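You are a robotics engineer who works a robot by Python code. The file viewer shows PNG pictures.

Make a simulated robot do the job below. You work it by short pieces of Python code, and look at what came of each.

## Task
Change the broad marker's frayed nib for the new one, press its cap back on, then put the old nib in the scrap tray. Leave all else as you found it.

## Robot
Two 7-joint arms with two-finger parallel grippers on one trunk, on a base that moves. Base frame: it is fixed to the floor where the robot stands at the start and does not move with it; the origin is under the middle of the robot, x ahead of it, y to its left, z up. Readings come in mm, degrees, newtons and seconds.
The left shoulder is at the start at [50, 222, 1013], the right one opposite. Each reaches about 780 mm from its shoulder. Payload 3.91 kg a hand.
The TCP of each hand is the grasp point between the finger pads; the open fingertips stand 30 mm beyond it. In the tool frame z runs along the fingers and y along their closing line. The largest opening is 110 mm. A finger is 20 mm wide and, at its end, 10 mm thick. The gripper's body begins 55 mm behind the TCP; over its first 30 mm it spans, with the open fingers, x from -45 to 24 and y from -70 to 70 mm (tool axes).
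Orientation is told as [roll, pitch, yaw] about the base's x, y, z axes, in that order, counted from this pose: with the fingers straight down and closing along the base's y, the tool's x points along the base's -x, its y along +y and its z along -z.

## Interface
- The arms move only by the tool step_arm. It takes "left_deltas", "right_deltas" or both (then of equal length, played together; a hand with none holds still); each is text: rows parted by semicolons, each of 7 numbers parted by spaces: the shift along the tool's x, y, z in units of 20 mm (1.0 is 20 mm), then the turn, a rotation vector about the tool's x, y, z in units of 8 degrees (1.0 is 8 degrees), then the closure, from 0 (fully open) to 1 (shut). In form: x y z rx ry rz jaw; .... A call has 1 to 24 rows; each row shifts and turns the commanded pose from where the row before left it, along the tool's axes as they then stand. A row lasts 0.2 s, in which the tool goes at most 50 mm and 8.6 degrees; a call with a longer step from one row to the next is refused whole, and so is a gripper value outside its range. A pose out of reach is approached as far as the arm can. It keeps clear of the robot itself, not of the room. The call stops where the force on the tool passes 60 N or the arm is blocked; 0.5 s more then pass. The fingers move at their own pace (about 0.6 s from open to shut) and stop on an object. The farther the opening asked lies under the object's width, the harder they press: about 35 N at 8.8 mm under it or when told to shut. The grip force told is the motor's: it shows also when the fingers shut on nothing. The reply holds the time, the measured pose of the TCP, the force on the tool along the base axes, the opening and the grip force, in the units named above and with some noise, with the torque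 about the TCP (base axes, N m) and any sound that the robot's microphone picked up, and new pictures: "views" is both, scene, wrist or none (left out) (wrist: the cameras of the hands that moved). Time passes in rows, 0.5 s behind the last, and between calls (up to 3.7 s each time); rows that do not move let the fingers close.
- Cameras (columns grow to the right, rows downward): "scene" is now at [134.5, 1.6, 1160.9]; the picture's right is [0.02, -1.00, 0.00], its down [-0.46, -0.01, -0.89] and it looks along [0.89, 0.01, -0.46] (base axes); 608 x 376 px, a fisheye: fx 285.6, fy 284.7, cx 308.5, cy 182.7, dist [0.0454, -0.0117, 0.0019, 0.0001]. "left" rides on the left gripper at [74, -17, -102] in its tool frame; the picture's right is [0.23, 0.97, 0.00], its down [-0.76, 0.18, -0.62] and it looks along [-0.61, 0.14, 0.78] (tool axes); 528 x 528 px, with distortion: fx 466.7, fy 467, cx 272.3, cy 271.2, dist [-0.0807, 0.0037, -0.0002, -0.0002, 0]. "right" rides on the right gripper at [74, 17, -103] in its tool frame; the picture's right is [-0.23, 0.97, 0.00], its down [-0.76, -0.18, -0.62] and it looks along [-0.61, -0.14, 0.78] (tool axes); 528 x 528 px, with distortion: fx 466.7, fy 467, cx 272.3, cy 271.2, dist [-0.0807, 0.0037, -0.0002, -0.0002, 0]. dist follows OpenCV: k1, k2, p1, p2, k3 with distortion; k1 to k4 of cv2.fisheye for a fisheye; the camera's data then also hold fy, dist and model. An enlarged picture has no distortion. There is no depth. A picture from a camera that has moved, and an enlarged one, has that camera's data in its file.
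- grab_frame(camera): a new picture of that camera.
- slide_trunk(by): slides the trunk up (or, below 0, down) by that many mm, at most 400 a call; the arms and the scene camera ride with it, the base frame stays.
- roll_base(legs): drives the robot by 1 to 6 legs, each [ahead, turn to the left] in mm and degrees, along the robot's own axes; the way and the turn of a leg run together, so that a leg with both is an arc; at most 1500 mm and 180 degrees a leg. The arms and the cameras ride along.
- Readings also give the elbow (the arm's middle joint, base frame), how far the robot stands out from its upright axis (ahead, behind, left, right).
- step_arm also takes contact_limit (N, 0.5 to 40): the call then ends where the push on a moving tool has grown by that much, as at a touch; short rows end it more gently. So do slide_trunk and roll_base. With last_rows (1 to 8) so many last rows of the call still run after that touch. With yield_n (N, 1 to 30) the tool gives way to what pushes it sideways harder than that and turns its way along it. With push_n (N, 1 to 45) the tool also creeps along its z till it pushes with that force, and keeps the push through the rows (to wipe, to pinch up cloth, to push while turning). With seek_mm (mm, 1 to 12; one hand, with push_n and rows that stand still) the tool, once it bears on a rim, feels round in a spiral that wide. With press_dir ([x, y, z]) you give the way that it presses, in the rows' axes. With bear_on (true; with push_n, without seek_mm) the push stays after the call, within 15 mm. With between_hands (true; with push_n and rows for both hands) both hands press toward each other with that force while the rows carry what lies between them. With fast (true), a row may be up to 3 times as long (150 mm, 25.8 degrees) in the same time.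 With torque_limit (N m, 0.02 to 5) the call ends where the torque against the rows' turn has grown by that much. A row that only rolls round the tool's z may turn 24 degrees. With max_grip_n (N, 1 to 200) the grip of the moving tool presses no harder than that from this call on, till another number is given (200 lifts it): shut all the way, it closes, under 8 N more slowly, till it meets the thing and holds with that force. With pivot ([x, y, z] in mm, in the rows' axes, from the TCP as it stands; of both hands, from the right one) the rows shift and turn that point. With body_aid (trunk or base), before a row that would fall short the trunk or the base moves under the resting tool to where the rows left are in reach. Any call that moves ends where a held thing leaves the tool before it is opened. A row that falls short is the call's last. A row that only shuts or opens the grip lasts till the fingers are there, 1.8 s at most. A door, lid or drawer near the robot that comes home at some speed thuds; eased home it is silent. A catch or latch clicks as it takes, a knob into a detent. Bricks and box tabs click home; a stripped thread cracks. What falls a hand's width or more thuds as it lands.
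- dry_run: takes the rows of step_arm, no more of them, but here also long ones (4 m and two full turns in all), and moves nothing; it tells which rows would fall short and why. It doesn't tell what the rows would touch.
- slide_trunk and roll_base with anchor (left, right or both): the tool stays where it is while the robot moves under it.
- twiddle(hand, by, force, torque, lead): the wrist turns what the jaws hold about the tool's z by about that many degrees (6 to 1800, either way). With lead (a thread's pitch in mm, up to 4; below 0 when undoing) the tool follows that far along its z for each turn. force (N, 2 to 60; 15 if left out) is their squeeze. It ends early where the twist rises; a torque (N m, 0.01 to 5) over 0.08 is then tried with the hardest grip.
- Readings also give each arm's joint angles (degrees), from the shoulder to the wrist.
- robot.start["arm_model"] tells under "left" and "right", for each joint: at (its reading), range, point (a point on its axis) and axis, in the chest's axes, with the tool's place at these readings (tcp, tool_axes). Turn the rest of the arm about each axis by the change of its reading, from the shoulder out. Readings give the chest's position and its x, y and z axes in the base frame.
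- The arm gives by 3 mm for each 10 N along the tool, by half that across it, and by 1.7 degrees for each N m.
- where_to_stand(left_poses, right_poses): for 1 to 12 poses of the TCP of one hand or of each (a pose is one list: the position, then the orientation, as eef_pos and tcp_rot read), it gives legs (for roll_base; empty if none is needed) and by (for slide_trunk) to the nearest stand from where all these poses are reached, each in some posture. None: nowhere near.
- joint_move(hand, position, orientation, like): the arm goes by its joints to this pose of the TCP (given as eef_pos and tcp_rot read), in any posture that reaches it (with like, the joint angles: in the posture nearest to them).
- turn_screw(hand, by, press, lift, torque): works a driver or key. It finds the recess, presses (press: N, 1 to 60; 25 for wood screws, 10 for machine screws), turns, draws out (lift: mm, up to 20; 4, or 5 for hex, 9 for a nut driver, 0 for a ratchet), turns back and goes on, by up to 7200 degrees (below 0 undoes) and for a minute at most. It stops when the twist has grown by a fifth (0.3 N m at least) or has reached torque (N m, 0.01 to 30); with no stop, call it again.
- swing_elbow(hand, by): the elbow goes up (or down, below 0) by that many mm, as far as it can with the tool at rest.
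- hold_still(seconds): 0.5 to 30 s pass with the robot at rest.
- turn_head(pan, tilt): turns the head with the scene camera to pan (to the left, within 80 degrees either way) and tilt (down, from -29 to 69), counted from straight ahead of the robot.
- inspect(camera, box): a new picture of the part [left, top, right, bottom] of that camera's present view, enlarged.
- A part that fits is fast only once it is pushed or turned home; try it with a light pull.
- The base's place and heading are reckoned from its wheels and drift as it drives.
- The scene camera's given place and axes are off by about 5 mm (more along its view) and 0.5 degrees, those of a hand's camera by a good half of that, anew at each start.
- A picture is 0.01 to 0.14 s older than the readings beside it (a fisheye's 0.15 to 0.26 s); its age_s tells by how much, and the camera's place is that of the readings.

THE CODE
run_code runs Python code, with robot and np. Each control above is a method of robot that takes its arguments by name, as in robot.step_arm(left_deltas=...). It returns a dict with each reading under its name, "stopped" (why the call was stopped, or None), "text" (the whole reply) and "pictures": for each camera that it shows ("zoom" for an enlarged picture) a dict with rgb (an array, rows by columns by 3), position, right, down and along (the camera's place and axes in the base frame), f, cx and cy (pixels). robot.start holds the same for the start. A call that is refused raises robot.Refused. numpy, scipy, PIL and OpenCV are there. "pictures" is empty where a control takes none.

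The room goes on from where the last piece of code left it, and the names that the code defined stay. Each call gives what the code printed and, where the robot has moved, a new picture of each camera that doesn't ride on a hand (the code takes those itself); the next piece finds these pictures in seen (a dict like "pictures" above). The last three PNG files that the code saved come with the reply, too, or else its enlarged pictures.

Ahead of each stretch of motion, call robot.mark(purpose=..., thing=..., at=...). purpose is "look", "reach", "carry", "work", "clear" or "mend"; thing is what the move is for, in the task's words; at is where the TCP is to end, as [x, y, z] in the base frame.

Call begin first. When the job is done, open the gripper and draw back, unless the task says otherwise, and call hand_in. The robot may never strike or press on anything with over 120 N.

Request:
begin()

```text
The code runs in /workdir/runs/start0.
t: 0.0
left_eef_pos: [381.9, 128.4, 1192.0]
left_tcp_rot: [0.0, 0.0, -0.1]
left_force: [0.1, 0.6, 0.2]
left_wrist_torque: [0.0, 0.0, 0.01]
left_width: 110.2
left_finger_force: 0.0
left_joint angles: [146.6, 22.2, -105.2, 69.1, -42.8, 115.2, -129.4]
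left_elbow: [211.0, 315.6, 1245.3]
right_eef_pos: [435.0, -309.8, 1214.8]
right_tcp_rot: [0.0, -0.2, -0.1]
right_force: [-0.6, 0.9, -0.4]
right_wrist_torque: [-0.02, 0.02, -0.02]
right_width: 110.1
right_finger_force: 0.1
right_joint angles: [150.7, -7.6, 132.4, 45.8, -150.9, -115.2, -28.6]
right_elbow: [207.7, -196.9, 1266.7]
trunk travel left (down, up): [-255.0, 227.0]
robot x, y, heading: [0.6, -1.4, 0.2]
stands out: [481.0, 293.0, 388.0, 380.0]
chest position: [-0.6, 1.0, 1013.2]
chest axes: [[1.0, 0.0, 0.0], [0.0, 1.0, 0.0], [0.0, 0.0, 1.0]]
head pan, tilt: [0.9, 27.4]
at 0 s; pictures: scene
```

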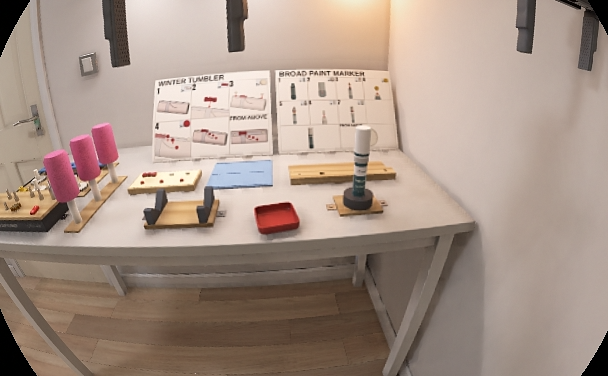

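```python
from PIL import Image
import json
def save(p,n):
    Image.fromarray(np.asarray(p['rgb']).astype('uint8')).save(n)
r=robot.inspect(camera='scene',box=[270,60,400,160]); save(r['pictures']['zoom'],'a.png')
print(r['text']); print({k:v for k,v in r['pictures']['zoom'].items() if k!='rgb'})
r=robot.inspect(camera='scene',box=[280,115,410,225]); save(r['pictures']['zoom'],'b.png')
r=robot.inspect(camera='scene',box=[230,150,410,250]); save(r['pictures']['zoom'],'c.png')
print(robot.start.keys())
print(robot.start['arm_model'])
```

```text
4.31 times; it has an f, cx and cy of its own
{'position': array([ 134.5,    1.6, 1160.9]), 'right': array([ 0.0163, -0.9999,  0.    ]), 'down': array([-0.4599, -0.0075, -0.888 ]), 'along': array([ 0.8878,  0.0145, -0.4599]), 'f': 1231.6, 'cx': 176.5, 'cy': 643.0, 'age_s': 0.233}
dict_keys(['stopped', 'text', 't', 'left_eef_pos', 'left_tcp_rot', 'left_force', 'left_wrist_torque', 'left_width', 'left_finger_force', 'left_joint angles', 'left_elbow', 'right_eef_pos', 'right_tcp_rot', 'right_force', 'right_wrist_torque', 'right_width', 'right_finger_force', 'right_joint angles', 'right_elbow', 'trunk travel left (down, up)', 'robot x, y, heading', 'stands out', 'chest position', 'chest axes', 'head pan, tilt', 'pictures', 'arm_model'])
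{'left': {'at': [146.56, 22.25, -105.22, 69.08, -42.79, 115.16, -129.42], 'range': [[-66.0, 170.0], [-23.0, 147.0], [-147.0, 147.0], [2.0, 144.0], [-164.0, 164.0], [-115.0, 115.0], [-172.0, 172.0]], 'point': [[50.0, 157.8, 0.0], [50.0, 222.2, 0.0], [95.5, 256.0, 69.0], [210.2, 317.1, 233.0], [269.7, 266.1, 285.5], [382.3, 129.2, 368.8], [382.3, 129.2, 313.8]], 'axis': [[0.0, -1.0, 0.0], [-0.8344, 0.0, 0.5511], [-0.5101, -0.3786, -0.7723], [0.7504, 0.243, -0.6147], [-0.5748, 0.6991, -0.4254], [0.7724, 0.6351, 0.0001], [-0.0002, 0.0001, 1.0]], 'slides': [False, False, False, False, False, False, False], 'tcp': [382.3, 129.1, 178.8], 'tool_axes': [[-1.0, -0.0001, -0.0002], [-0.0001, 1.0, -0.0001], [0.0002, -0.0001, -1.0]]}, 'right': {'at': [150.66, -7.6, 132.44, 45.8, -150.94, -115.17, -28.56], 'range': [[-66.0, 170.0], [-23.0, 147.0], [-147.0, 147.0], [2.0, 144.0], [-164.0, 164.0], [-115.0, 115.0], [-172.0, 172.0]], 'point': [[50.0, -157.8, 0.0], [50.0, -222.2, 0.0], [93.4, -210.4, 77.1], [207.3, -197.5, 252.2], [278.6, -225.3, 307.3], [434.2, -309.9, 390.8], [434.3, -309.9, 335.8]], 'axis': [[0.0, -1.0, 0.0], [0.8717, 0.0, -0.49], [0.4857, 0.1322, 0.8641], [0.5996, 0.6689, -0.4394], [0.7946, -0.4322, 0.4263], [-0.4778, -0.8785, 0.0], [0.001, -0.0005, -1.0]], 'slides': [False, False, False, False, False, False, False], 'tcp': [434.4, -310.0, 200.8], 'tool_axes': [[-1.0, -0.0004, -0.001], [-0.0004, 1.0, -0.0005], [0.001, -0.0005, -1.0]]}}
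at 0 s; pictures: a.png, b.png, c.png
```

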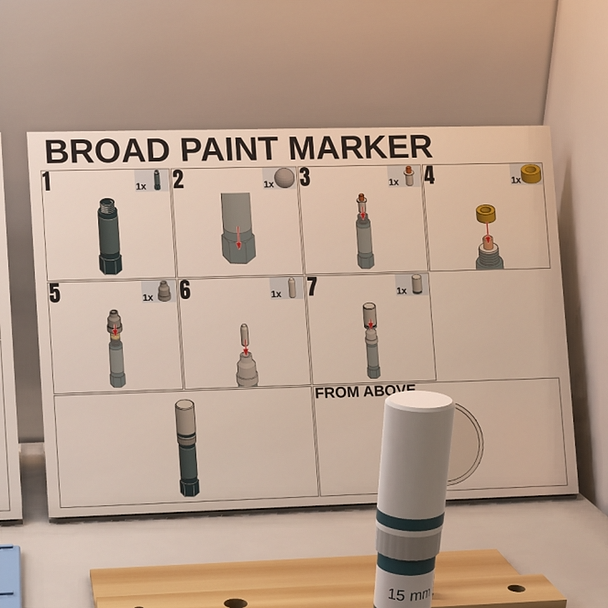

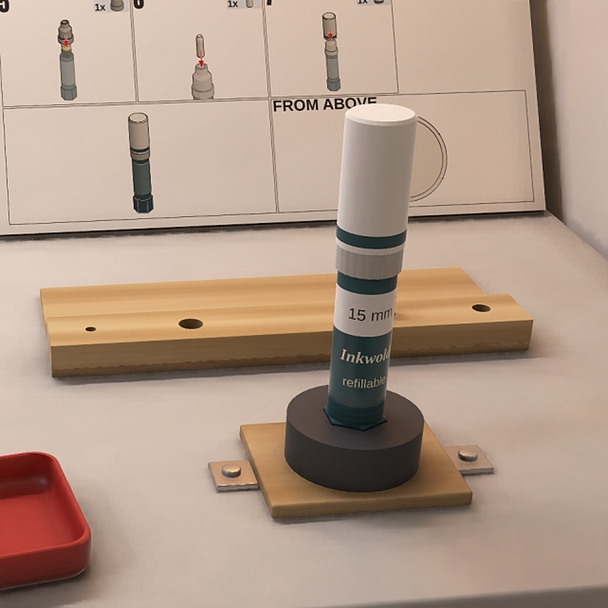

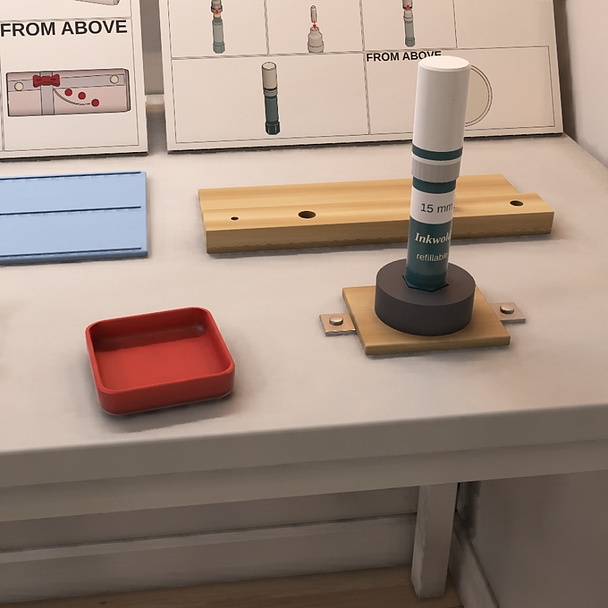

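```python
for c,n in (('left','a.png'),('right','b.png')):
    r=robot.grab_frame(camera=c); p=r['pictures'][c]; save(p,n); print({k:v for k,v in p.items() if k!='rgb'})
    globals()['P0'+c]=p
r=robot.inspect(camera='scene',box=[275,70,375,130]); save(r['pictures']['zoom'],'c.png')
```

```text
{'position': array([ 309.2,  111.4, 1294.4]), 'right': array([-2.265e-01,  9.740e-01, -8.000e-04]), 'down': array([0.7613, 0.1776, 0.6236]), 'along': array([ 0.6075,  0.1406, -0.7818]), 'f': 466.7, 'cx': 272.3, 'cy': 271.2, 'fy': 467.0, 'dist': array([-0.0807,  0.0037, -0.0002, -0.0002,  0.    ]), 'model': 'radial', 'age_s': 0.1}
{'position': array([ 361.5, -292.4, 1317.5]), 'right': array([ 2.259e-01,  9.741e-01, -4.000e-04]), 'down': array([ 0.7611, -0.1762,  0.6243]), 'along': array([ 0.6081, -0.1413, -0.7812]), 'f': 466.7, 'cx': 272.3, 'cy': 271.2, 'fy': 467.0, 'dist': array([-0.0807,  0.0037, -0.0002, -0.0002,  0.    ]), 'model': 'radial', 'age_s': 0.1}
at 0 s; pictures: a.png, b.png, c.png
```

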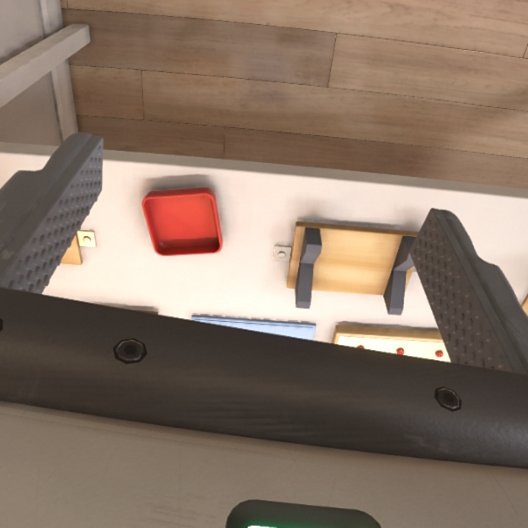

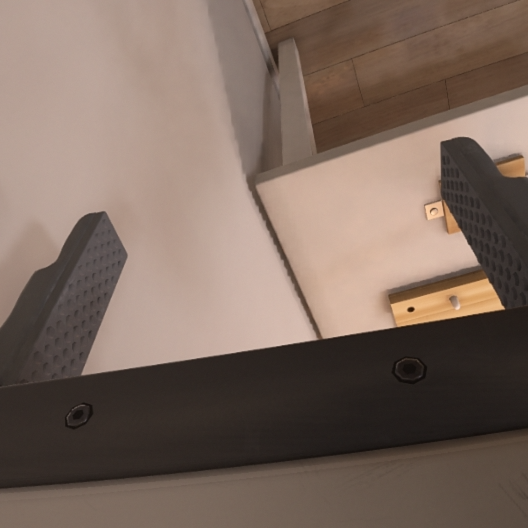

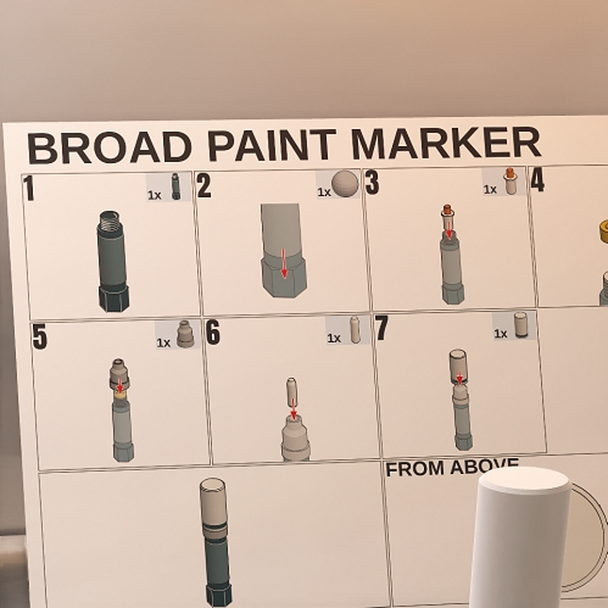

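```python
import cv2
def ray(p,u,v):
    f=p['f']; fy=p.get('fy',f)
    if 'dist' in p and p.get('dist') is not None:
        K=np.array([[f,0,p['cx']],[0,fy,p['cy']],[0,0,1.]])
        pt=np.array([[[u,v]]],float)
        if 'fish' in str(p.get('model')):
            x,y=cv2.fisheye.undistortPoints(pt,K,np.array(p['dist'],float)[:4])[0,0]
        else:
            x,y=cv2.undistortPoints(pt,K,np.array(p['dist'],float))[0,0]
    else:
        x,y=(u-p['cx'])/f,(v-p['cy'])/fy
    d=np.array(p['along'])+x*np.array(p['right'])+y*np.array(p['down'])
    return np.array(p['position'],float),d/np.linalg.norm(d)
def proj(p,X):
    X=np.array(X,float)-p['position']
    c=np.array([X@p['right'],X@p['down'],X@p['along']])
    f=p['f']; fy=p.get('fy',f)
    K=np.array([[f,0,p['cx']],[0,fy,p['cy']],[0,0,1.]])
    if p.get('dist') is not None:
        if 'fish' in str(p.get('model')):
            return cv2.fisheye.projectPoints(c.reshape(1,1,3),np.zeros(3),np.zeros(3),K,np.array(p['dist'],float)[:4])[0][0,0]
        return cv2.projectPoints(c.reshape(1,1,3),np.zeros(3),np.zeros(3),K,np.array(p['dist'],float))[0][0,0]
    return np.array([p['cx']+f*c[0]/c[2],p['cy']+fy*c[1]/c[2]])
def tri(*rays):
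    A=np.zeros((3,3));b=np.zeros(3)
    for o,d in rays:
        M=np.eye(3)-np.outer(d,d);A+=M;b+=M@o
    X=np.linalg.solve(A,b)
    return X.round(1),[round(float(np.linalg.norm(np.cross(X-o,d))),1) for o,d in rays]
def onz(r,z):
    o,d=r; return (o+d*(z-o[2])/d[2]).round(1)
def zoom(c,box,n):
    p=robot.inspect(camera=c,box=box)['pictures']['zoom']; save(p,n); return p
Zr=zoom('right',[380,180,528,328],'a.png')
Zl=zoom('left',[50,150,240,340],'b.png')
Zs=zoom('scene',[310,120,412,222],'c.png')
print(Zr['rgb'].shape,Zs['rgb'].shape)
```

```text
(528, 528, 3) (608, 608, 3)
at 0 s; pictures: a.png, b.png, c.png
```

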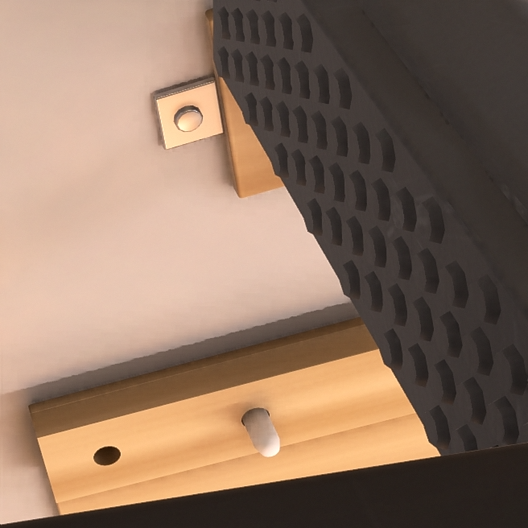

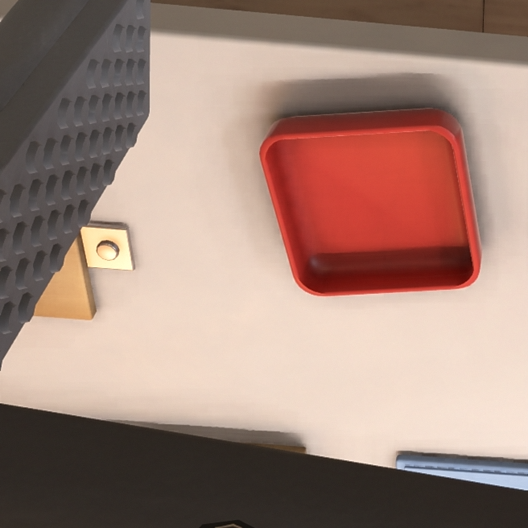

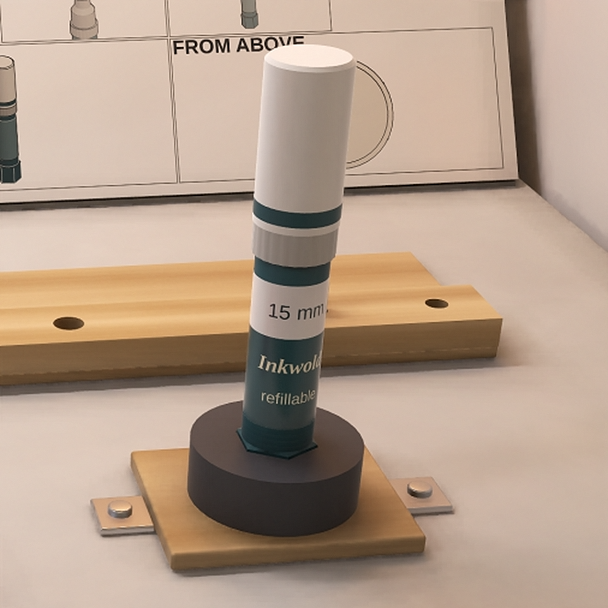

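```python
print('R screw',tri(ray(Zr,188,119),ray(Zs,419,485)))
print('L screw',tri(ray(Zl,108,250),ray(Zs,120,506)))
print('R hole',tri(ray(Zr,107,456),ray(Zs,436,303)))
print('rack corner',tri(ray(Zr,38,437),ray(Zs,502,318)))
print('plate far L',tri(ray(Zl,94,318),ray(Zs,131,452)))
print('plate far R',onz(ray(Zr,240,197),870))
for z in (850,860,870,880,890):
    print(z,onz(ray(Zs,277,438),z),onz(ray(Zr,256,417),z),onz(ray(Zl,370,212),z))
```

```text
R screw (array([ 702.4, -163.8,  817.8]), [0.5, 0.5])
L screw (array([682.3, -40.8, 818.6]), [0.1, 0.1])
R hole (array([ 852.9, -202.9,  831. ]), [1.2, 1.2])
rack corner (array([ 835.2, -230.3,  831.4]), [1.1, 1.1])
plate far L (array([723.4, -47.6, 819.7]), [0.1, 0.1])
plate far R [ 702.6 -160.1  870. ]
850 [ 682.9 -100.9  850. ] [ 826.7 -147.3  850. ] [612.9  76.4 850. ]
860 [665.3 -97.6 860. ] [ 816.7 -150.4  860. ] [606.   77.2 860. ]
870 [647.6 -94.3 870. ] [ 806.8 -153.5  870. ] [599.2  78.  870. ]
880 [630. -91. 880.] [ 796.8 -156.6  880. ] [592.4  78.8 880. ]
890 [612.4 -87.7 890. ] [ 786.9 -159.7  890. ] [585.5  79.6 890. ]
at 0 s; pictures: none, as the robot has not moved
```

```python
S0=robot.grab_frame(camera='scene')['pictures']['scene']
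Image.fromarray(S0['rgb']).resize((1216,752),Image.LANCZOS).save('a.png')
Zr2=zoom('right',[200,100,380,350],'b.png')
Zs2=zoom('scene',[360,130,520,290],'c.png')
M=np.array([692.3,-102.3])
def onaxis(r,M):
    o,d=r; t=((M-o[:2])@d[:2])/(d[:2]@d[:2]); return (o+t*d).round(1)
for n,uv in dict(top=(310,57),capbot=(296,218),collarbot=(293,250),sock=(277,438)).items():
    print(n,onaxis(ray(Zs,*uv),M))
print('cap w',onaxis(ray(Zs,259,135),M),onaxis(ray(Zs,348,140),M))
print('barrel w',onaxis(ray(Zs,248,335),M),onaxis(ray(Zs,325,338),M))
print('sock w',onaxis(ray(Zs,190,438),M),onaxis(ray(Zs,364,440),M))
print('table corner',tri(ray(P0right,256,183),ray(S0,474,222)))
```

```text
top [ 692.4 -101.7  999. ]
capbot [ 692.4 -102.   938.2]
collarbot [ 692.4 -102.   925.4]
sock [ 692.2 -102.6  844.7]
cap w [694.8 -86.3 969.3] [ 689.1 -117.4  969.6]
barrel w [694.6 -88.2 888.9] [ 689.2 -116.7  890.4]
sock w [696.5 -68.7 842. ] [ 684.2 -135.   848.7]
table corner (array([ 619.9, -371.8,  809.9]), [1.2, 1.2])
at 0 s; pictures: a.png, b.png, c.png
```

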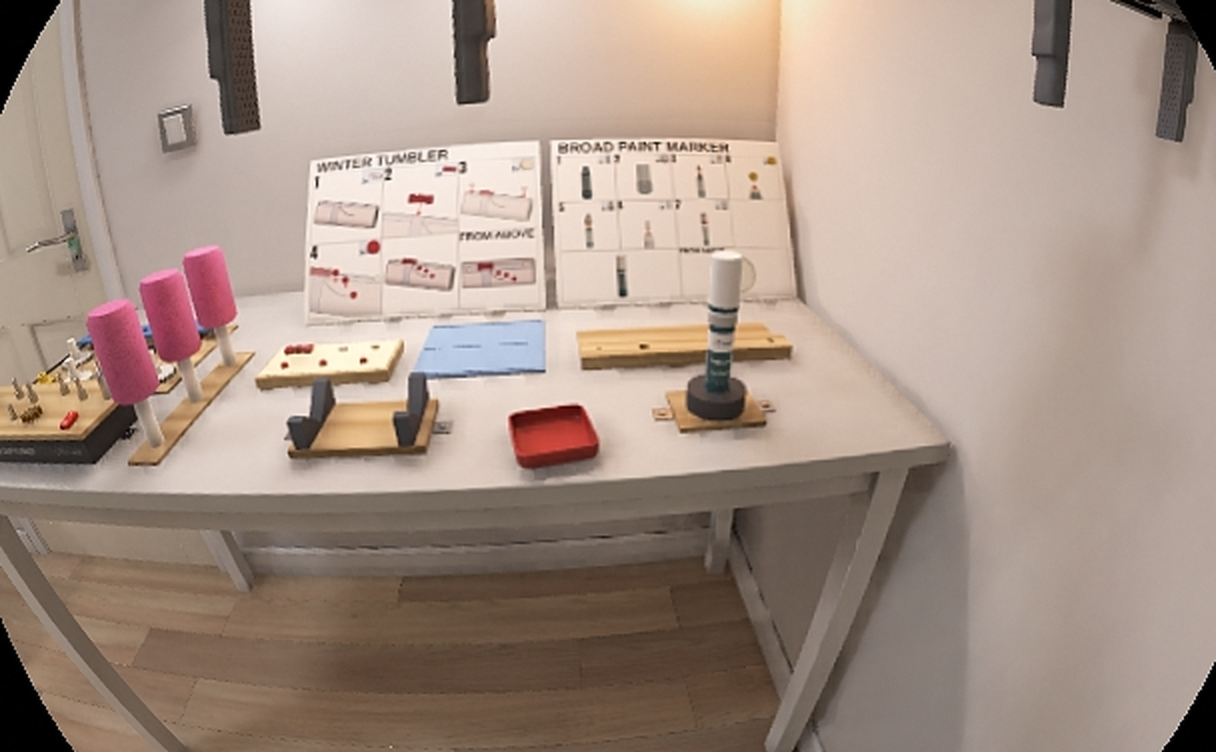

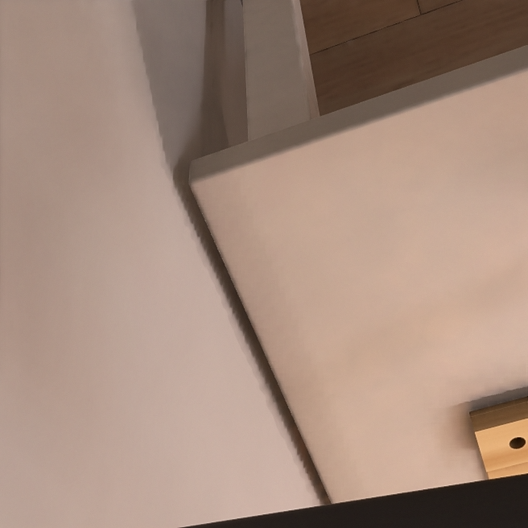

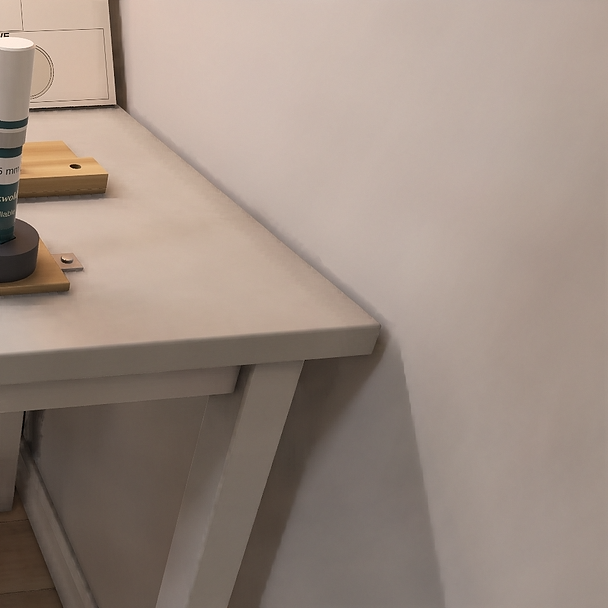

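```python
ZT=812
for uv in ((191,181),(332,503),(527,65)): print('r',onz(ray(Zr2,*uv),ZT))
for uv in ((381,325),(120,108),(0,357)): print('s',onz(ray(Zs2,*uv),ZT))
for n,uv in dict(edge1=(300,240),edge2=(150,249),cardL=(278,154),cardR=(398,150),pink=(75,225),pink2=(115,182),cradle=(212,224),cradle2=(219,203)).items(): print(n,onz(ray(S0,*uv),ZT))
print('nib base',onz(ray(Zr,256,417),831))
N0=onz(ray(Zr,256,417),831)
print('nib top',onaxis(ray(Zr,270,452),N0[:2]))
print('tray',onz(ray(Zl,370,212),835))
from scipy.spatial.transform import Rotation as Rot
R0=np.diag([-1.,1,-1])
def rpy2R(rpy): return Rot.from_euler('xyz',rpy,degrees=True).as_matrix()@R0
def R2rpy(R): return Rot.from_matrix(R@R0.T).as_euler('xyz',degrees=True)
print(robot.where_to_stand(left_poses=[[692,-102,985,0,0,0],[692,-102,1060,0,0,0]]))
print(robot.where_to_stand(right_poses=[[692,-102,985,0,0,0],[692,-102,1060,0,0,0],[846,-141,870,0,0,0]]))
```

```text
r [ 619.6 -373.3  812. ]
r [ 904.8 -336.9  812. ]
r [ 593.2 -181.3  812. ]
s [ 619.9 -374.7  812. ]
s [1062. -308.  812.]
s [578.4 -92.2 812. ]
edge1 [566.6  25.1 812. ]
edge2 [516.8 321.5 812. ]
cardL [1014.4  117.4  812. ]
cardR [1067.2 -302.   812. ]
pink [571.1 584.6 812. ]
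pink2 [803.  611.5 812. ]
cradle [611.8 216.  812. ]
cradle2 [698.4 225.5 812. ]
nib base [ 845.6 -141.4  831. ]
nib top [ 845.8 -142.1  851.6]
tray [623.1  75.2 835. ]
{'stopped': None, 'text': 'legs: [[0.0, -14.0], [309.2, 0.0], [0.0, 14.0]]\nby: 100.0', 'legs': [[0.0, -14.0], [309.2, 0.0], [0.0, 14.0]], 'by': 100.0, 'pictures': {}}
{'stopped': None, 'text': 'legs: [[375.0, 0.0]]\nby: 0.0', 'legs': [[375.0, 0.0]], 'by': 0.0, 'pictures': {}}
at 0 s; pictures: scene
```

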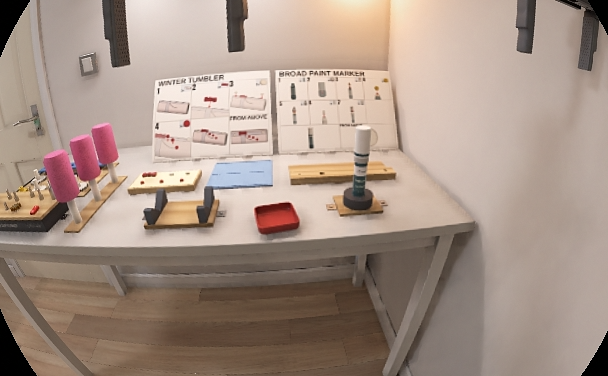

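```python
from scipy.optimize import least_squares
AM=robot.start['arm_model']
def fk(h,q):
    m=AM[h]; R=np.eye(3); t=np.zeros(3); pts=[]
    for i in range(7):
        p=np.array(m['point'][i]); a=np.array(m['axis'][i]); a=a/np.linalg.norm(a)
        pts.append(R@p+t)
        Ri=Rot.from_rotvec(a*np.radians(q[i]-m['at'][i])).as_matrix()
        t=R@(p-Ri@p)+t; R=R@Ri
    return R@np.array(m['tcp'])+t, R@np.array(m['tool_axes']).T, pts
def ik(h,p,R,q0,w=0.02):
    lo,hi=np.array(AM[h]['range']).T
    q0=np.clip(q0,lo+.1,hi-.1)
    def f(q):
        a,B,_=fk(h,q)
        return np.r_[a-p,300*Rot.from_matrix(B@R.T).as_rotvec(),w*(q-q0)]
    s=least_squares(f,q0,bounds=(lo,hi),max_nfev=60)
    return s.x,np.linalg.norm(s.fun[:6])
def Rz(a): return Rot.from_euler('z',a,degrees=True).as_matrix()
def side(az,tilt):
    z=Rz(az)@np.array([np.cos(np.radians(tilt)),0,-np.sin(np.radians(tilt))])
    x=Rz(az)@np.array([np.sin(np.radians(tilt)),0,np.cos(np.radians(tilt))])
    return np.c_[x,np.cross(z,x),z]
np.set_printoptions(suppress=True,precision=2,linewidth=160)
rng=np.random.default_rng(0)
def sols(h,p,R,C,hd,n=25):
    out=[]
    lo,hi=np.array(AM[h]['range']).T
    for k in range(n):
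        q0=np.array(AM[h]['at']) if k==0 else rng.uniform(lo,hi)
        q,e=ik(h,Rz(-hd)@(np.array(p)-C),Rz(-hd)@R,q0)
        if e<1: out.append((k,q.round(0),(Rz(hd)@fk(h,q)[2][3]+C).round(0)))
    return sorted(out,key=lambda s:s[2][2])
C=np.array([280,100,1113.]);hd=-5
for nm,p in dict(cap=[670,-201,985],up=[670,-201,1065],nib=[816,-262,870],hole=[815,-324,900],tray=[627,-16,860]).items():
    print(nm)
    for s in sols('right',p,rpy2R([0,0,0]),C,hd,10): print('  ',*s)
print('left')
for s in sols('left',[670,-201,885],side(-60,15),C,hd,20): print('  ',*s)
```

```text
cap
   9 [  68.   54.  -50.  109.   85. -115.   45.] [ 470. -371. 1055.]
   7 [  78.   57.  -63.  109.  -91.  108. -135.] [ 463. -381. 1086.]
   6 [ -54.  124.   57.  109.  -72.   82. -139.] [ 442. -375. 1211.]
   8 [ -30.  147.   18.  109.  -46.   57. -155.] [ 440. -295. 1322.]
up
   5 [  93.   55.  -66.  104.   98. -115.   46.] [ 475. -374. 1131.]
   8 [  93.   55.  -66.  104.   98. -115.   46.] [ 475. -374. 1131.]
   9 [  93.   55.  -66.  104.   98. -115.   46.] [ 475. -374. 1131.]
   2 [-25. 142.  27. 104. 135. -73.  26.] [ 412. -309. 1325.]
nib
   2 [ 72. -17.  64.  60. 115.  98. 137.] [ 593.  -81. 1030.]
   0 [ 108.   -7.  144.   60. -138.  -60.  -35.] [ 598. -124. 1190.]
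   6 [109.  -6. 147.  60.  39.  59. 146.] [ 597. -129. 1194.]
   7 [109.  -6. 147.  60.  39.  59. 146.] [ 597. -129. 1194.]
hole
   1 [  61.   21.   -5.   53. -164.  113.  166.] [ 553. -251.  993.]
   5 [ 87.  -9.  88.  53. -87. -89. -48.] [ 608. -123. 1097.]
   8 [ 91.  42. -98.  53.  95. -85.   5.] [ 527. -330. 1114.]
   6 [ 93.  -9. 103.  53.  80.  82. 132.] [ 608. -125. 1125.]
   7 [108.  -0. 139.  53.  43.  67. 141.] [ 597. -163. 1189.]
   0 [ 109.    1.  142.   53. -141.  -66.  -38.] [ 595. -168. 1192.]
tray
   1 [ 81.  33. -93. 117.  80. -86.  79.] [ 553. -294. 1072.]
   6 [ 109.   25. -123.  117.  -85.   60. -100.] [ 565. -260. 1191.]
   7 [ 109.   25. -123.  117.   95.  -60.   80.] [ 565. -260. 1191.]
   9 [ 121.   15. -138.  117.  106.  -45.   77.] [ 561. -214. 1250.]
left
   5 [ 15. -22. -48.  84.   5. -35. 172.] [420. 186. 855.]
   9 [ 13. -23. -46.  84.   6. -35. 169.] [413. 181. 855.]
   14 [ 15. -22. -48.  84.   5. -35. 172.] [420. 186. 855.]
   16 [ 13. -23. -46.  84.   6. -35. 169.] [413. 181. 855.]
   0 [  65.   -7. -100.   84.  -11.  -39.  -95.] [607. 241. 985.]
   7 [  75.   -9. -111.   84.  -12.  -42.  -78.] [ 622.  226. 1033.]
at 0 s; pictures: none, as the robot has not moved
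```

```python
def ikm(h,p,R,q0):
    # maximise margin to limits near q0
    lo,hi=np.array(AM[h]['range']).T
    q0=np.clip(q0,lo+.1,hi-.1)
    def f(q):
        a,B,_=fk(h,q)
        m=np.minimum(q-lo,hi-q)
        return np.r_[a-p,300*Rot.from_matrix(B@R.T).as_rotvec(),0.002*(q-q0),0.1*np.maximum(0,20-m)]
    s=least_squares(f,q0,bounds=(lo,hi),max_nfev=40)
    return s.x,np.linalg.norm(s.fun[:6]),np.minimum(s.x-lo,hi-s.x).min()
keys=dict(cap=[670,-201,985],up=[670,-201,1070],capset=[720,-320,865],nib=[816,-262,870],hole=[815,-324,870],holeup=[815,-324,940],tray=[627,-16,860])
for ub,vb,hd,zc in [(250,100,0,1013),(250,100,0,1113),(260,140,0,1063),(240,60,0,1063),(230,80,10,1063),(230,120,10,1063)]:
    C=np.array([ub,vb,zc*1.]); s=''
    for nm,p in keys.items():
        q,e,m=ikm('right',Rz(-hd)@(np.array(p)-C),Rz(-hd)@rpy2R([0,0,0]),np.array([120,-10,132,70,-140,-80,-30.]))
        s+=f' {nm}:{e:.0f}/{m:.0f}'
    q,e,m=ikm('left',Rz(-hd)@(np.array([670,-201,885])-C),Rz(-hd)@side(-65,15),np.array([65,-7,-100,84,-11,-39,-95.]))
    print(ub,vb,hd,zc,s,' L',round(e),round(m),q.round(0))
print(robot.dry_run(right_deltas='0 0 10 0 0 0 0'))
```

```text
250 100 0 1013  cap:0/1 up:0/1 capset:0/17 nib:0/17 hole:0/20 holeup:0/20 tray:146/0  L 0 14 [  75.   -9.  -90.   82.   16.  -30. -118.]
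250 100 0 1113  cap:0/0 up:0/0 capset:0/17 nib:0/17 hole:0/20 holeup:0/20 tray:145/0  L 0 13 [  59.  -10.  -90.   73.    1.  -22. -119.]
260 140 0 1063  cap:0/5 up:0/5 capset:0/20 nib:0/20 hole:0/20 holeup:0/20 tray:116/0  L 0 5 [  66.  -18.  -90.   70.    9.  -26. -120.]
240 60 0 1063  cap:11/0 up:0/0 capset:0/12 nib:0/12 hole:0/20 holeup:0/20 tray:174/0  L 0 20 [  77.   -3. -101.   86.   -0.  -26.  -96.]
230 80 10 1063  cap:0/7 up:0/4 capset:0/20 nib:0/21 hole:0/20 holeup:0/20 tray:109/0  L 0 5 [  66.  -18.  -90.   68.   26.  -18. -138.]
230 120 10 1063  cap:0/12 up:0/10 capset:0/20 nib:0/20 hole:0/20 holeup:0/20 tray:78/0  L 17 0 [  65.  -23.  -90.   63.   26.  -17. -139.]
{'stopped': None, 'text': 'every row is in reach', 'every row is in reach': '', 'pictures': {}}
at 0 s; pictures: scene
```

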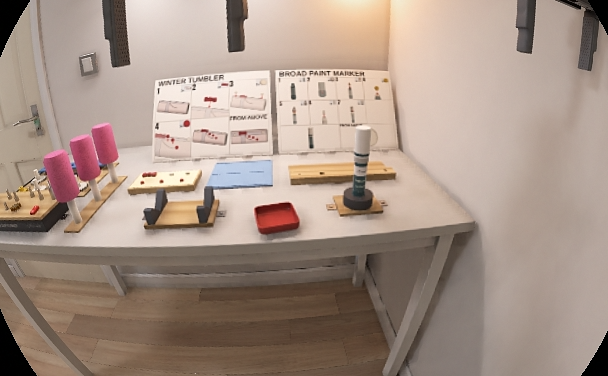

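```python
from scipy.spatial.transform import Slerp
ST=dict(robot.start)
def upd(r):
    for k,v in r.items():
        if k not in('pictures',): ST[k]=v
    return r
def pose(h): return np.array(ST[h+'_eef_pos'],float),rpy2R(ST[h+'_tcp_rot'])
def jaw(w): return float(np.clip(1-w/110,0,1))
def path(p0,Ra,pts,Rb=None,n=None,step=35,astep=7.5,rnd=25,ease=True,rspan=(0,1)):
    Rb=Ra if Rb is None else Rb
    P=[np.array(p0,float)]+[np.array(p,float) for p in pts]
    Q=[P[0]]
    for i in range(1,len(P)-1):
        a,b,c=P[i-1],P[i],P[i+1]
        la,lc=np.linalg.norm(a-b),np.linalg.norm(c-b)
        A=b+(a-b)/la*min(rnd,la/2);Cc=b+(c-b)/lc*min(rnd,lc/2)
        Q+=[(1-t)**2*A+2*t*(1-t)*b+t*t*Cc for t in np.linspace(0,1,9)]
    Q.append(P[-1]);Q=np.array(Q)
    s=np.r_[0,np.cumsum(np.linalg.norm(np.diff(Q,axis=0),axis=1)+1e-9)];L=s[-1]
    ang=np.degrees(Rot.from_matrix(Ra.T@Rb).magnitude())
    if n is None: n=int(np.ceil(max(L/step,ang/astep/(rspan[1]-rspan[0]),1)))+(1 if ease else 0)
    w=np.ones(n)
    if ease and n>2: w[0]=w[-1]=.5
    T=np.cumsum(w)/w.sum()
    sl=Slerp([0,1],Rot.from_matrix([Ra,Rb]))
    return [(np.array([np.interp(t*L,s,Q[:,k]) for k in range(3)]),sl(np.clip((t-rspan[0])/(rspan[1]-rspan[0]),0,1)).as_matrix()) for t in T]
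def rows(p,R,poses,j):
    out=[];js=np.broadcast_to(j,(len(poses),))
    for (q,S),jj in zip(poses,js):
        d=R.T@(q-p)/20; rv=np.degrees(Rot.from_matrix(R.T@S).as_rotvec())/8
        out.append(' '.join(f'{x:.5f}' for x in (*d,*rv,jj))); p,R=q,S
    return '; '.join(out)
def show(r,hs=('left','right')):
    print('stopped:',r.get('stopped'),'t',r.get('t'))
    for h in hs:
        print(h,*[f"{k}={ST.get(h+'_'+k)}" for k in('eef_pos','tcp_rot','force','wrist_torque','width','finger_force','elbow','joint angles')])
    for l in r['text'].split('\n'):
        if not l.startswith(('left_','right_','t:','chest axes','trunk travel')): print('  ',l)
p,R=pose('right')
for azr in (45,55):
    PP=path(p,R,[[364,-20,980]],side(azr,15))
    print(len(PP),robot.dry_run(right_deltas=rows(p,R,PP,0.3))['text'])
q=np.array(ST['right_joint angles'])
for a,B in PP[1::2]+PP[-1:]:
    q,e=ik('right',a-np.array([0,0,1013]),B,q); print(q.round(0),round(e,1),fk('right',q)[2][3].round(0))
# left, chest relative
def rel(X,b=(280,0),hd=-35): return Rz(-hd)@(np.array(X,float)-[b[0],b[1],0])
p,R=pose('left');RL=rpy2R([0,0,70])
L=[[670,-201,1070],[670,-201,985],[670,-201,1070],[745,-70,1060],[745,-70,865],[745,-70,1060],[670,-201,1040],[813,-132,1000],[813,-132,870],[816,-262,920],[816,-262,870],[816,-262,930],[750,-230,1060],[670,-201,1050],[700,-30,950],[627,-16,860]]
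print([rel(x).round() for x in L])
print(robot.dry_run(left_deltas=rows(p,R,[(rel(x),RL) for x in L],0.5))['text'])
```

```text
21 right hand would fall short: row 12, 13, 14, 15, 16, 17, 18, 19, 20, 21 (row 12: the arm would meet the robot's body; short by 8.0 mm and 3.0 degrees; the last pose is in reach with the trunk moved by -100.0 mm; with body_aid the robot looks for a place from which the rows are in reach)
20 right hand would fall short: row 12, 13, 14, 15, 16, 17, 18, 19, 20 (row 12: the arm would meet the robot's body; short by 19.0 mm and 7.0 degrees; the last pose is in reach with the trunk moved by -50.0 mm; with body_aid the robot looks for a place from which the rows are in reach)
[ 153.   -8.  139.   52. -150. -115.  -17.] 0.0 [ 199. -195.  257.]
[ 154.  -11.  139.   62. -143. -114.   -6.] 0.0 [ 192. -180.  259.]
[ 156.  -14.  140.   73. -135. -112.    4.] 0.0 [ 184. -164.  260.]
[ 157.  -17.  141.   84. -126. -110.   12.] 0.0 [ 175. -147.  260.]
[ 159.  -21.  143.   96. -117. -106.   19.] 0.0 [ 166. -129.  258.]
[ 161.  -23.  147.  108. -107. -101.   25.] 1.9 [ 155. -116.  258.]
[ 159.  -23.  147.  117.  -98. -101.   27.] 30.2 [ 164. -116.  254.]
[ 156.  -23.  147.  127.  -89. -101.   27.] 60.7 [ 176. -116.  248.]
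[ 152.  -23.  147.  137.  -80. -104.   26.] 93.3 [ 194. -116.  239.]
[ 148.  -23.  147.  144.  -74. -108.   25.] 119.2 [ 210. -116.  228.]
[ 148.  -23.  147.  144.  -74. -108.   25.] 119.2 [ 210. -116.  228.]
[array([ 435.,   59., 1070.]), array([435.,  59., 985.]), array([ 435.,   59., 1070.]), array([ 421.,  209., 1060.]), array([421., 209., 865.]), array([ 421.,  209., 1060.]), array([ 435.,   59., 1040.]), array([ 512.,  198., 1000.]), array([512., 198., 870.]), array([589.,  93., 920.]), array([589.,  93., 870.]), array([589.,  93., 930.]), array([ 517.,   81., 1060.]), array([ 435.,   59., 1050.]), array([361., 216., 950.]), array([293., 186., 860.])]
every row is in reach
at 0 s; pictures: scene
```

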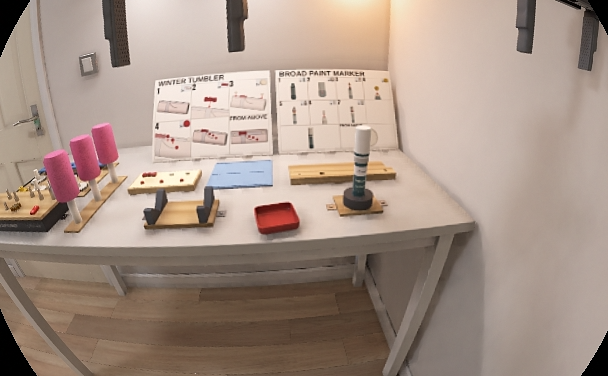

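```python
TA=8.3
def T2B(X): return Rz(TA)@np.array(X,float)
def B2T(X): return Rz(-TA)@np.array(X,float)
C0=np.array([0,0,1013.])
print('hold')
for s in sols('right',[435,59,890],side(45,12),C0,0,30): print('  ',*s)
print('ready')
SS=sols('right',[370,-20,950],side(45,12),C0,0,30)
qs=np.array(ST['right_joint angles'])
for s in SS:
    tr=[fk('right',qs+(s[1]-qs)*t) for t in np.linspace(0,1,30)]
    P=np.array([B2T(t[0]) for t in tr]);E=np.array([B2T(t[2][3]) for t in tr])
    print('  ',*s,'tcp min v',P[:,1].min().round(),'max u',P[:,0].max().round(),'maxv',P[:,1].max().round(),'z',P[:,2].min().round(),P[:,2].max().round(),'elb',E[:,1].min().round())
```

```text
hold
   10 [ 13.  -4. -31. 125.  16. -61. 172.] [ 132. -189.  728.]
   19 [  13.   -4.  -31.  125. -164.   61.   -8.] [ 133. -190.  728.]
   5 [  14.   -2.  -32.  125. -164.   60.   -5.] [ 139. -199.  729.]
   16 [  14.   -3.  -32.  125. -164.   60.   -6.] [ 138. -198.  729.]
   4 [  15.   -1.  -33.  125. -164.   60.   -4.] [ 143. -205.  730.]
   12 [  15.   -2.  -33.  125. -164.   60.   -4.] [ 141. -203.  730.]
   17 [  15.   -1.  -33.  125. -164.   60.   -4.] [ 142. -204.  730.]
   22 [  15.   -1.  -33.  125. -164.   60.   -4.] [ 142. -204.  730.]
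   26 [  15.   -1.  -33.  125. -164.   60.   -4.] [ 142. -204.  730.]
   28 [   8.  -14.  -26.  125. -164.   64.  -20.] [ 105. -142.  731.]
   1 [  3. -23. -22. 125.  16. -67. 149.] [ 84. -99. 744.]
   7 [  3. -23. -22. 125.  16. -67. 149.] [ 84. -99. 744.]
   21 [  3. -23. -22. 125.  16. -67. 149.] [ 84. -99. 744.]
   20 [  31.   17.  -50.  125.   12.  -54. -154.] [ 211. -297.  773.]
   24 [  55.   30.  -73.  125.    4.  -50. -121.] [ 274. -352.  864.]
   14 [  67.   31.  -85.  125.    0.  -50. -107.] [ 294. -360.  912.]
   25 [  71.   32.  -90.  125.   -1.  -50. -102.] [ 300. -361.  929.]
   13 [  91.   29. -109.  125.   -7.  -51.  -79.] [ 320. -349. 1012.]
   11 [ 101.   25. -119.  125.  -10.  -53.  -66.] [ 324. -330. 1058.]
   9 [ 124.    5. -142.  125.  164.   60.  150.] [ 305. -236. 1167.]
ready
at 0 s; pictures: none, as the robot has not moved
```

```python
LR=[[670,-201,1075],[670,-201,980],[670,-201,1075],[720,-320,1060],[720,-320,865],[720,-320,1060],[670,-201,1040],[816,-262,1000],[816,-262,870],[815,-324,930],[815,-324,870],[813,-132,930],[813,-132,870],[750,-230,1060],[670,-201,1050],[650,-181,1000]]
for b,hd in [((260,140),0),((250,120),5),((240,90),10),((245,110),10),((250,80),15),((250,60),20),((240,170),-5)]:
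    p,R=pose('right')
    t=robot.dry_run(right_deltas=rows(p,R,[(rel(x,b,hd),rpy2R([0,0,20-hd])) for x in LR],0.5))['text']
    print(b,hd,'R:',t[:200])
    C=np.array([*b,1013.]);s=''
    for x in (LR[0],LR[1],LR[8],LR[12]):
        q,e,m=ikm('right',Rz(-hd)@(np.array(x)-C),rpy2R([0,0,20-hd]),np.array([120,-10,132,70,-140,-80,-30.])); s+=f' {e:.0f}/{m:.0f}'
    print('     ',s)
    p,R=pose('left')
    for az in (-60,-75,-90):
        Rl=Rz(-hd)@side(az,12); X=rel([670,-201,890],b,hd)
        PP=path(p,R,[X-Rl[:,2]*80,X],Rl,rspan=(0,.85))
        q,e,m=ikm('left',X-C0,Rl,np.array([65,-7,-100,84,-11,-39,-95.]))
        print('    L',az,len(PP),robot.dry_run(left_deltas=rows(p,R,PP,0.3))['text'][:150],round(e),round(m),q.round())
```

```text
(260, 140) 0 R: every row is in reach
       0/5 0/5 0/20 0/3
    L -60 23 every row is in reach 0 4 [  73.  -19.  -90.   75.    5.  -35. -109.]
    L -75 21 every row is in reach 0 8 [  75.  -15.  -90.   70.   30.  -15. -133.]
    L -90 19 every row is in reach 0 7 [ 77. -16. -90.  60. -45.  16. -59.]
(250, 120) 5 R: every row is in reach
       0/5 0/6 0/20 0/5
    L -60 22 every row is in reach 0 3 [  72.  -20.  -90.   73.    8.  -31. -113.]
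    L -75 20 every row is in reach 0 5 [  75.  -18.  -90.   68.   47.  -12. -151.]
    L -90 19 every row is in reach 0 3 [ 77. -20. -90.  55. -37.  21. -68.]
(240, 90) 10 R: every row is in reach
       0/5 0/6 0/20 0/7
    L -60 21 every row is in reach 0 3 [  72.  -20.  -90.   74.   12.  -27. -117.]
    L -75 20 every row is in reach 0 4 [  82.  -19.  -98.   67.   58.   -4. -152.]
    L -90 18 every row is in reach 0 1 [ 77. -22. -90.  53. -33.  26. -73.]
(245, 110) 10 R: every row is in reach
       0/6 0/8 0/20 0/8
    L -60 21 every row is in reach 4 0 [  72.  -23.  -90.   71.   12.  -27. -118.]
    L -75 20 every row is in reach 0 0 [  82.  -23.  -99.   63.   58.   -4. -152.]
    L -90 19 left hand would fall short: row 19 (row 19: joint 2 at its end (1 is at the shoulder); short by 8.0 mm and 0.0 degrees; no clear posture reaches the l 10 0 [ 76. -23. -90.  54. -36.  24. -70.]
(250, 80) 15 R: every row is in reach
       0/3 0/6 0/20 0/8
    L -60 21 every row is in reach 0 0 [  71.  -23.  -90.   74.   15.  -26. -122.]
    L -75 19 every row is in reach 0 0 [  85.  -23. -102.   67.   62.   -1. -152.]
    L -90 19 left hand would fall short: row 19 (row 19: joint 2 at its end (1 is at the shoulder); short by 8.0 mm and 0.0 degrees; no clear posture reaches the l 9 0 [ 76. -23. -90.  57. -36.  26. -71.]
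(250, 60) 20 R: every row is in reach
       0/1 0/6 0/20 0/10
    L -60 20 left hand would fall short: row 20 (row 20: joint 2 at its end (1 is at the shoulder); short by 4.0 mm and 0.0 degrees; no clear posture reaches the l 6 0 [  69.  -23.  -90.   76.   19.  -24. -128.]
    L -75 19 left hand would fall short: row 19 (row 19: joint 2 at its end (1 is at the shoulder); short by 6.0 mm and 0.0 degrees; another posture of the arm rea 3 0 [ 73. -23. -90.  67. -87.  13. -21.]
    L -90 19 left hand would fall short: row 18, 19 (row 18: joint 2 at its end (1 is at the shoulder); short by 4.0 mm and 0.0 degrees; no clear posture reaches t 19 0 [ 75. -23. -90.  60. -37.  28. -71.]
(240, 170) -5 R: right hand would fall short: row 8, 9, 10, 11, 12 (row 8: the arm is stretched; short by 26.0 mm and 0.0 degrees; another posture of the arm reaches the last pose; with body_aid the robot looks for a 
       0/8 0/6 0/15 0/7
    L -60 23 every row is in reach 0 4 [  75.  -19.  -90.   67.    6.  -33. -107.]
    L -75 21 every row is in reach 0 7 [  77.  -16.  -90.   63.   33.  -13. -135.]
    L -90 20 every row is in reach 0 5 [ 78. -18. -90.  51. -36.  18. -67.]
at 0 s; pictures: scene
```

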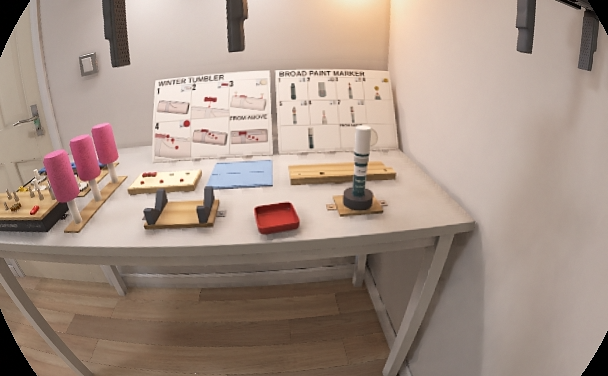

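```python
Za=zoom('scene',[130,160,240,240],'a.png'); Zb=zoom('left',[270,190,430,330],'b.png')
b=(260,140);hd=0
for dz in (0,80):
    C=np.array([*b,1013.+dz]);s=''
    for x in (LR[0],LR[1],LR[8],LR[10],LR[12]):
        q,e,m=ikm('right',np.array(x)-C,rpy2R([0,0,20]),np.array([120,-10,132,70,-140,-80,-30.])); print(dz,x,round(e),round(m),q.round())
    for az,tl in ((-80,15),(-85,18),(-90,18)):
        q,e,m=ikm('left',np.array([670,-201,890])-C,side(az,tl),np.array([85,-7,-100,70,-40,20,-65.])); print('  L',az,tl,round(e),round(m),q.round(),(fk('left',q)[2][3]+C).round())
```

```text
0 [670, -201, 1075] 0 5 [ 152.  -18.  130.   86. -148.  -88.  -65.]
0 [670, -201, 980] 0 5 [ 148.  -18.  136.   99. -144.  -71.  -68.]
0 [816, -262, 870] 0 20 [ 112.   -2.  127.   54. -130.  -77.  -61.]
0 [815, -324, 870] 0 20 [ 109.   10.  127.   41. -133.  -80.  -61.]
0 [813, -132, 870] 0 3 [ 118.  -20.  133.   68. -128.  -73.  -52.]
  L -80 15 0 7 [  83.  -16.  -97.   67.   59.   -9. -152.] [589. 262. 977.]
  L -85 18 0 7 [ 80. -16. -90.  64. -84.  17. -17.] [585. 259. 962.]
  L -90 18 0 6 [ 80. -17. -90.  59. -60.  20. -42.] [584. 255. 965.]
80 [670, -201, 1075] 0 5 [ 149.  -18.  136.   97. -145.  -73.  -67.]
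80 [670, -201, 980] 0 5 [ 140.  -18.  138.  105. -135.  -60.  -74.]
80 [816, -262, 870] 0 20 [ 103.   -2.  127.   55. -124.  -70.  -63.]
80 [815, -324, 870] 0 20 [ 100.    9.  127.   42. -127.  -73.  -63.]
80 [813, -132, 870] 0 3 [ 109.  -20.  134.   69. -123.  -65.  -54.]
  L -80 15 0 5 [  73.  -18. -102.   60.   51.   -2. -152.] [ 574.  253. 1009.]
  L -85 18 0 5 [ 67. -18. -90.  56. -75.  15. -38.] [566. 251. 986.]
  L -90 18 0 4 [ 68. -19. -90.  52. -54.  21. -60.] [565. 245. 991.]
at 0 s; pictures: a.png, b.png
```

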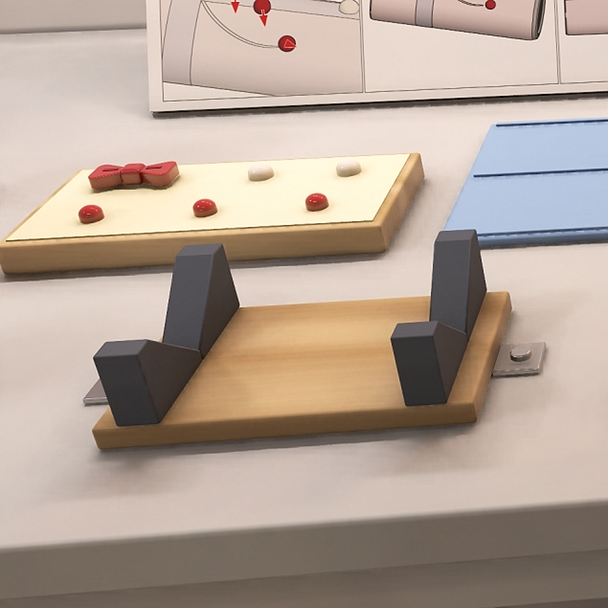

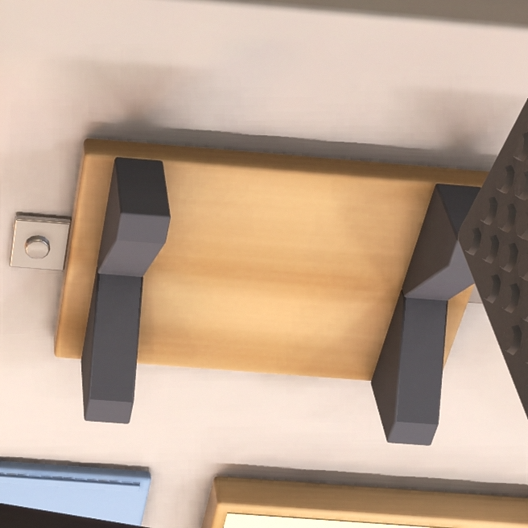

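```python
print('cradle',B2T(tri(ray(Za,414,332),ray(Zb,140,228))[0]),B2T(tri(ray(Za,456,235),ray(Zb,108,411))[0]))
robot.mark(purpose='reach',thing='broad marker',at=T2B([695,-170,1295]).round().tolist())
r=upd(robot.roll_base(legs=[[0,36.5],[295,0],[0,-28.4]])); show(r)
if not r['stopped']:
    r=upd(robot.slide_trunk(by=80)); show(r)
    r=upd(robot.turn_head(pan=-42,tilt=36)); show(r,())
    S1=r['pictures']['scene'];print({k:v for k,v in S1.items() if k!='rgb'})
    H1=robot.grab_frame(camera='right')['pictures']['right'];save(H1,'a.png')
    HL1=robot.grab_frame(camera='left')['pictures']['left'];save(HL1,'b.png')
```

```text
cradle [631.96 139.53 857.4 ] [719.63 138.47 858.3 ]
stopped: None t 5.4
left eef_pos=[594.0, 359.3, 1193.1] tcp_rot=[-0.1, 0.0, 8.6] force=[-0.9, 0.2, -1.3] wrist_torque=[0.03, -0.02, -0.02] width=110.2 finger_force=0.1 elbow=[396.4, 517.3, 1246.1] joint angles=[146.4, 22.2, -105.0, 68.9, -42.9, 115.3, -129.5]
right eef_pos=[711.8, -68.4, 1215.8] tcp_rot=[0.0, -0.2, 8.6] force=[0.4, 0.5, -0.7] wrist_torque=[0.0, 0.03, 0.0] width=110.1 finger_force=0.1 elbow=[468.6, 7.9, 1265.1] joint angles=[150.5, -7.6, 132.2, 45.5, -150.7, -115.3, -28.6]
   robot x, y, heading: [235.3, 175.4, 8.9]
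   stands out: [481.0, 293.0, 387.0, 380.0]
   chest position: [233.6, 175.2, 1014.5]
   head pan, tilt: [0.9, 27.4]
stopped: None t 6.9
left eef_pos=[594.4, 358.5, 1273.0] tcp_rot=[-0.1, 0.0, 8.6] force=[-1.1, -0.6, 0.2] wrist_torque=[0.0, 0.02, 0.01] width=110.2 finger_force=0.2 elbow=[394.5, 518.6, 1325.1] joint angles=[146.4, 22.1, -105.1, 68.8, -43.0, 115.3, -129.5]
right eef_pos=[712.1, -67.7, 1293.4] tcp_rot=[0.0, -0.2, 8.6] force=[0.7, -0.1, 1.0] wrist_torque=[0.02, 0.0, 0.02] width=110.1 finger_force=0.1 elbow=[472.3, 9.5, 1344.3] joint angles=[150.5, -7.6, 132.3, 45.7, -150.7, -115.2, -28.6]
   robot x, y, heading: [235.4, 175.4, 8.8]
   stands out: [481.0, 293.0, 387.0, 380.0]
   chest position: [235.4, 173.8, 1094.2]
   head pan, tilt: [0.9, 27.4]
stopped: None t 8.4
   robot x, y, heading: [235.3, 175.4, 8.8]
   stands out: [481.0, 293.0, 387.0, 380.0]
   chest position: [235.2, 173.9, 1094.2]
   head pan, tilt: [-42.0, 35.9]
{'position': array([ 350. ,  130.5, 1227. ]), 'right': array([-0.55, -0.83,  0.  ]), 'down': array([-0.49,  0.32, -0.81]), 'along': array([ 0.68, -0.45, -0.59]), 'f': 285.6, 'cx': 308.5, 'cy': 182.7, 'fy': 284.7, 'dist': array([ 0.05, -0.01,  0.  ,  0.  ]), 'model': 'fisheye', 'age_s': 0.232}
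at 8 s; pictures: scene, a.png, b.png
```

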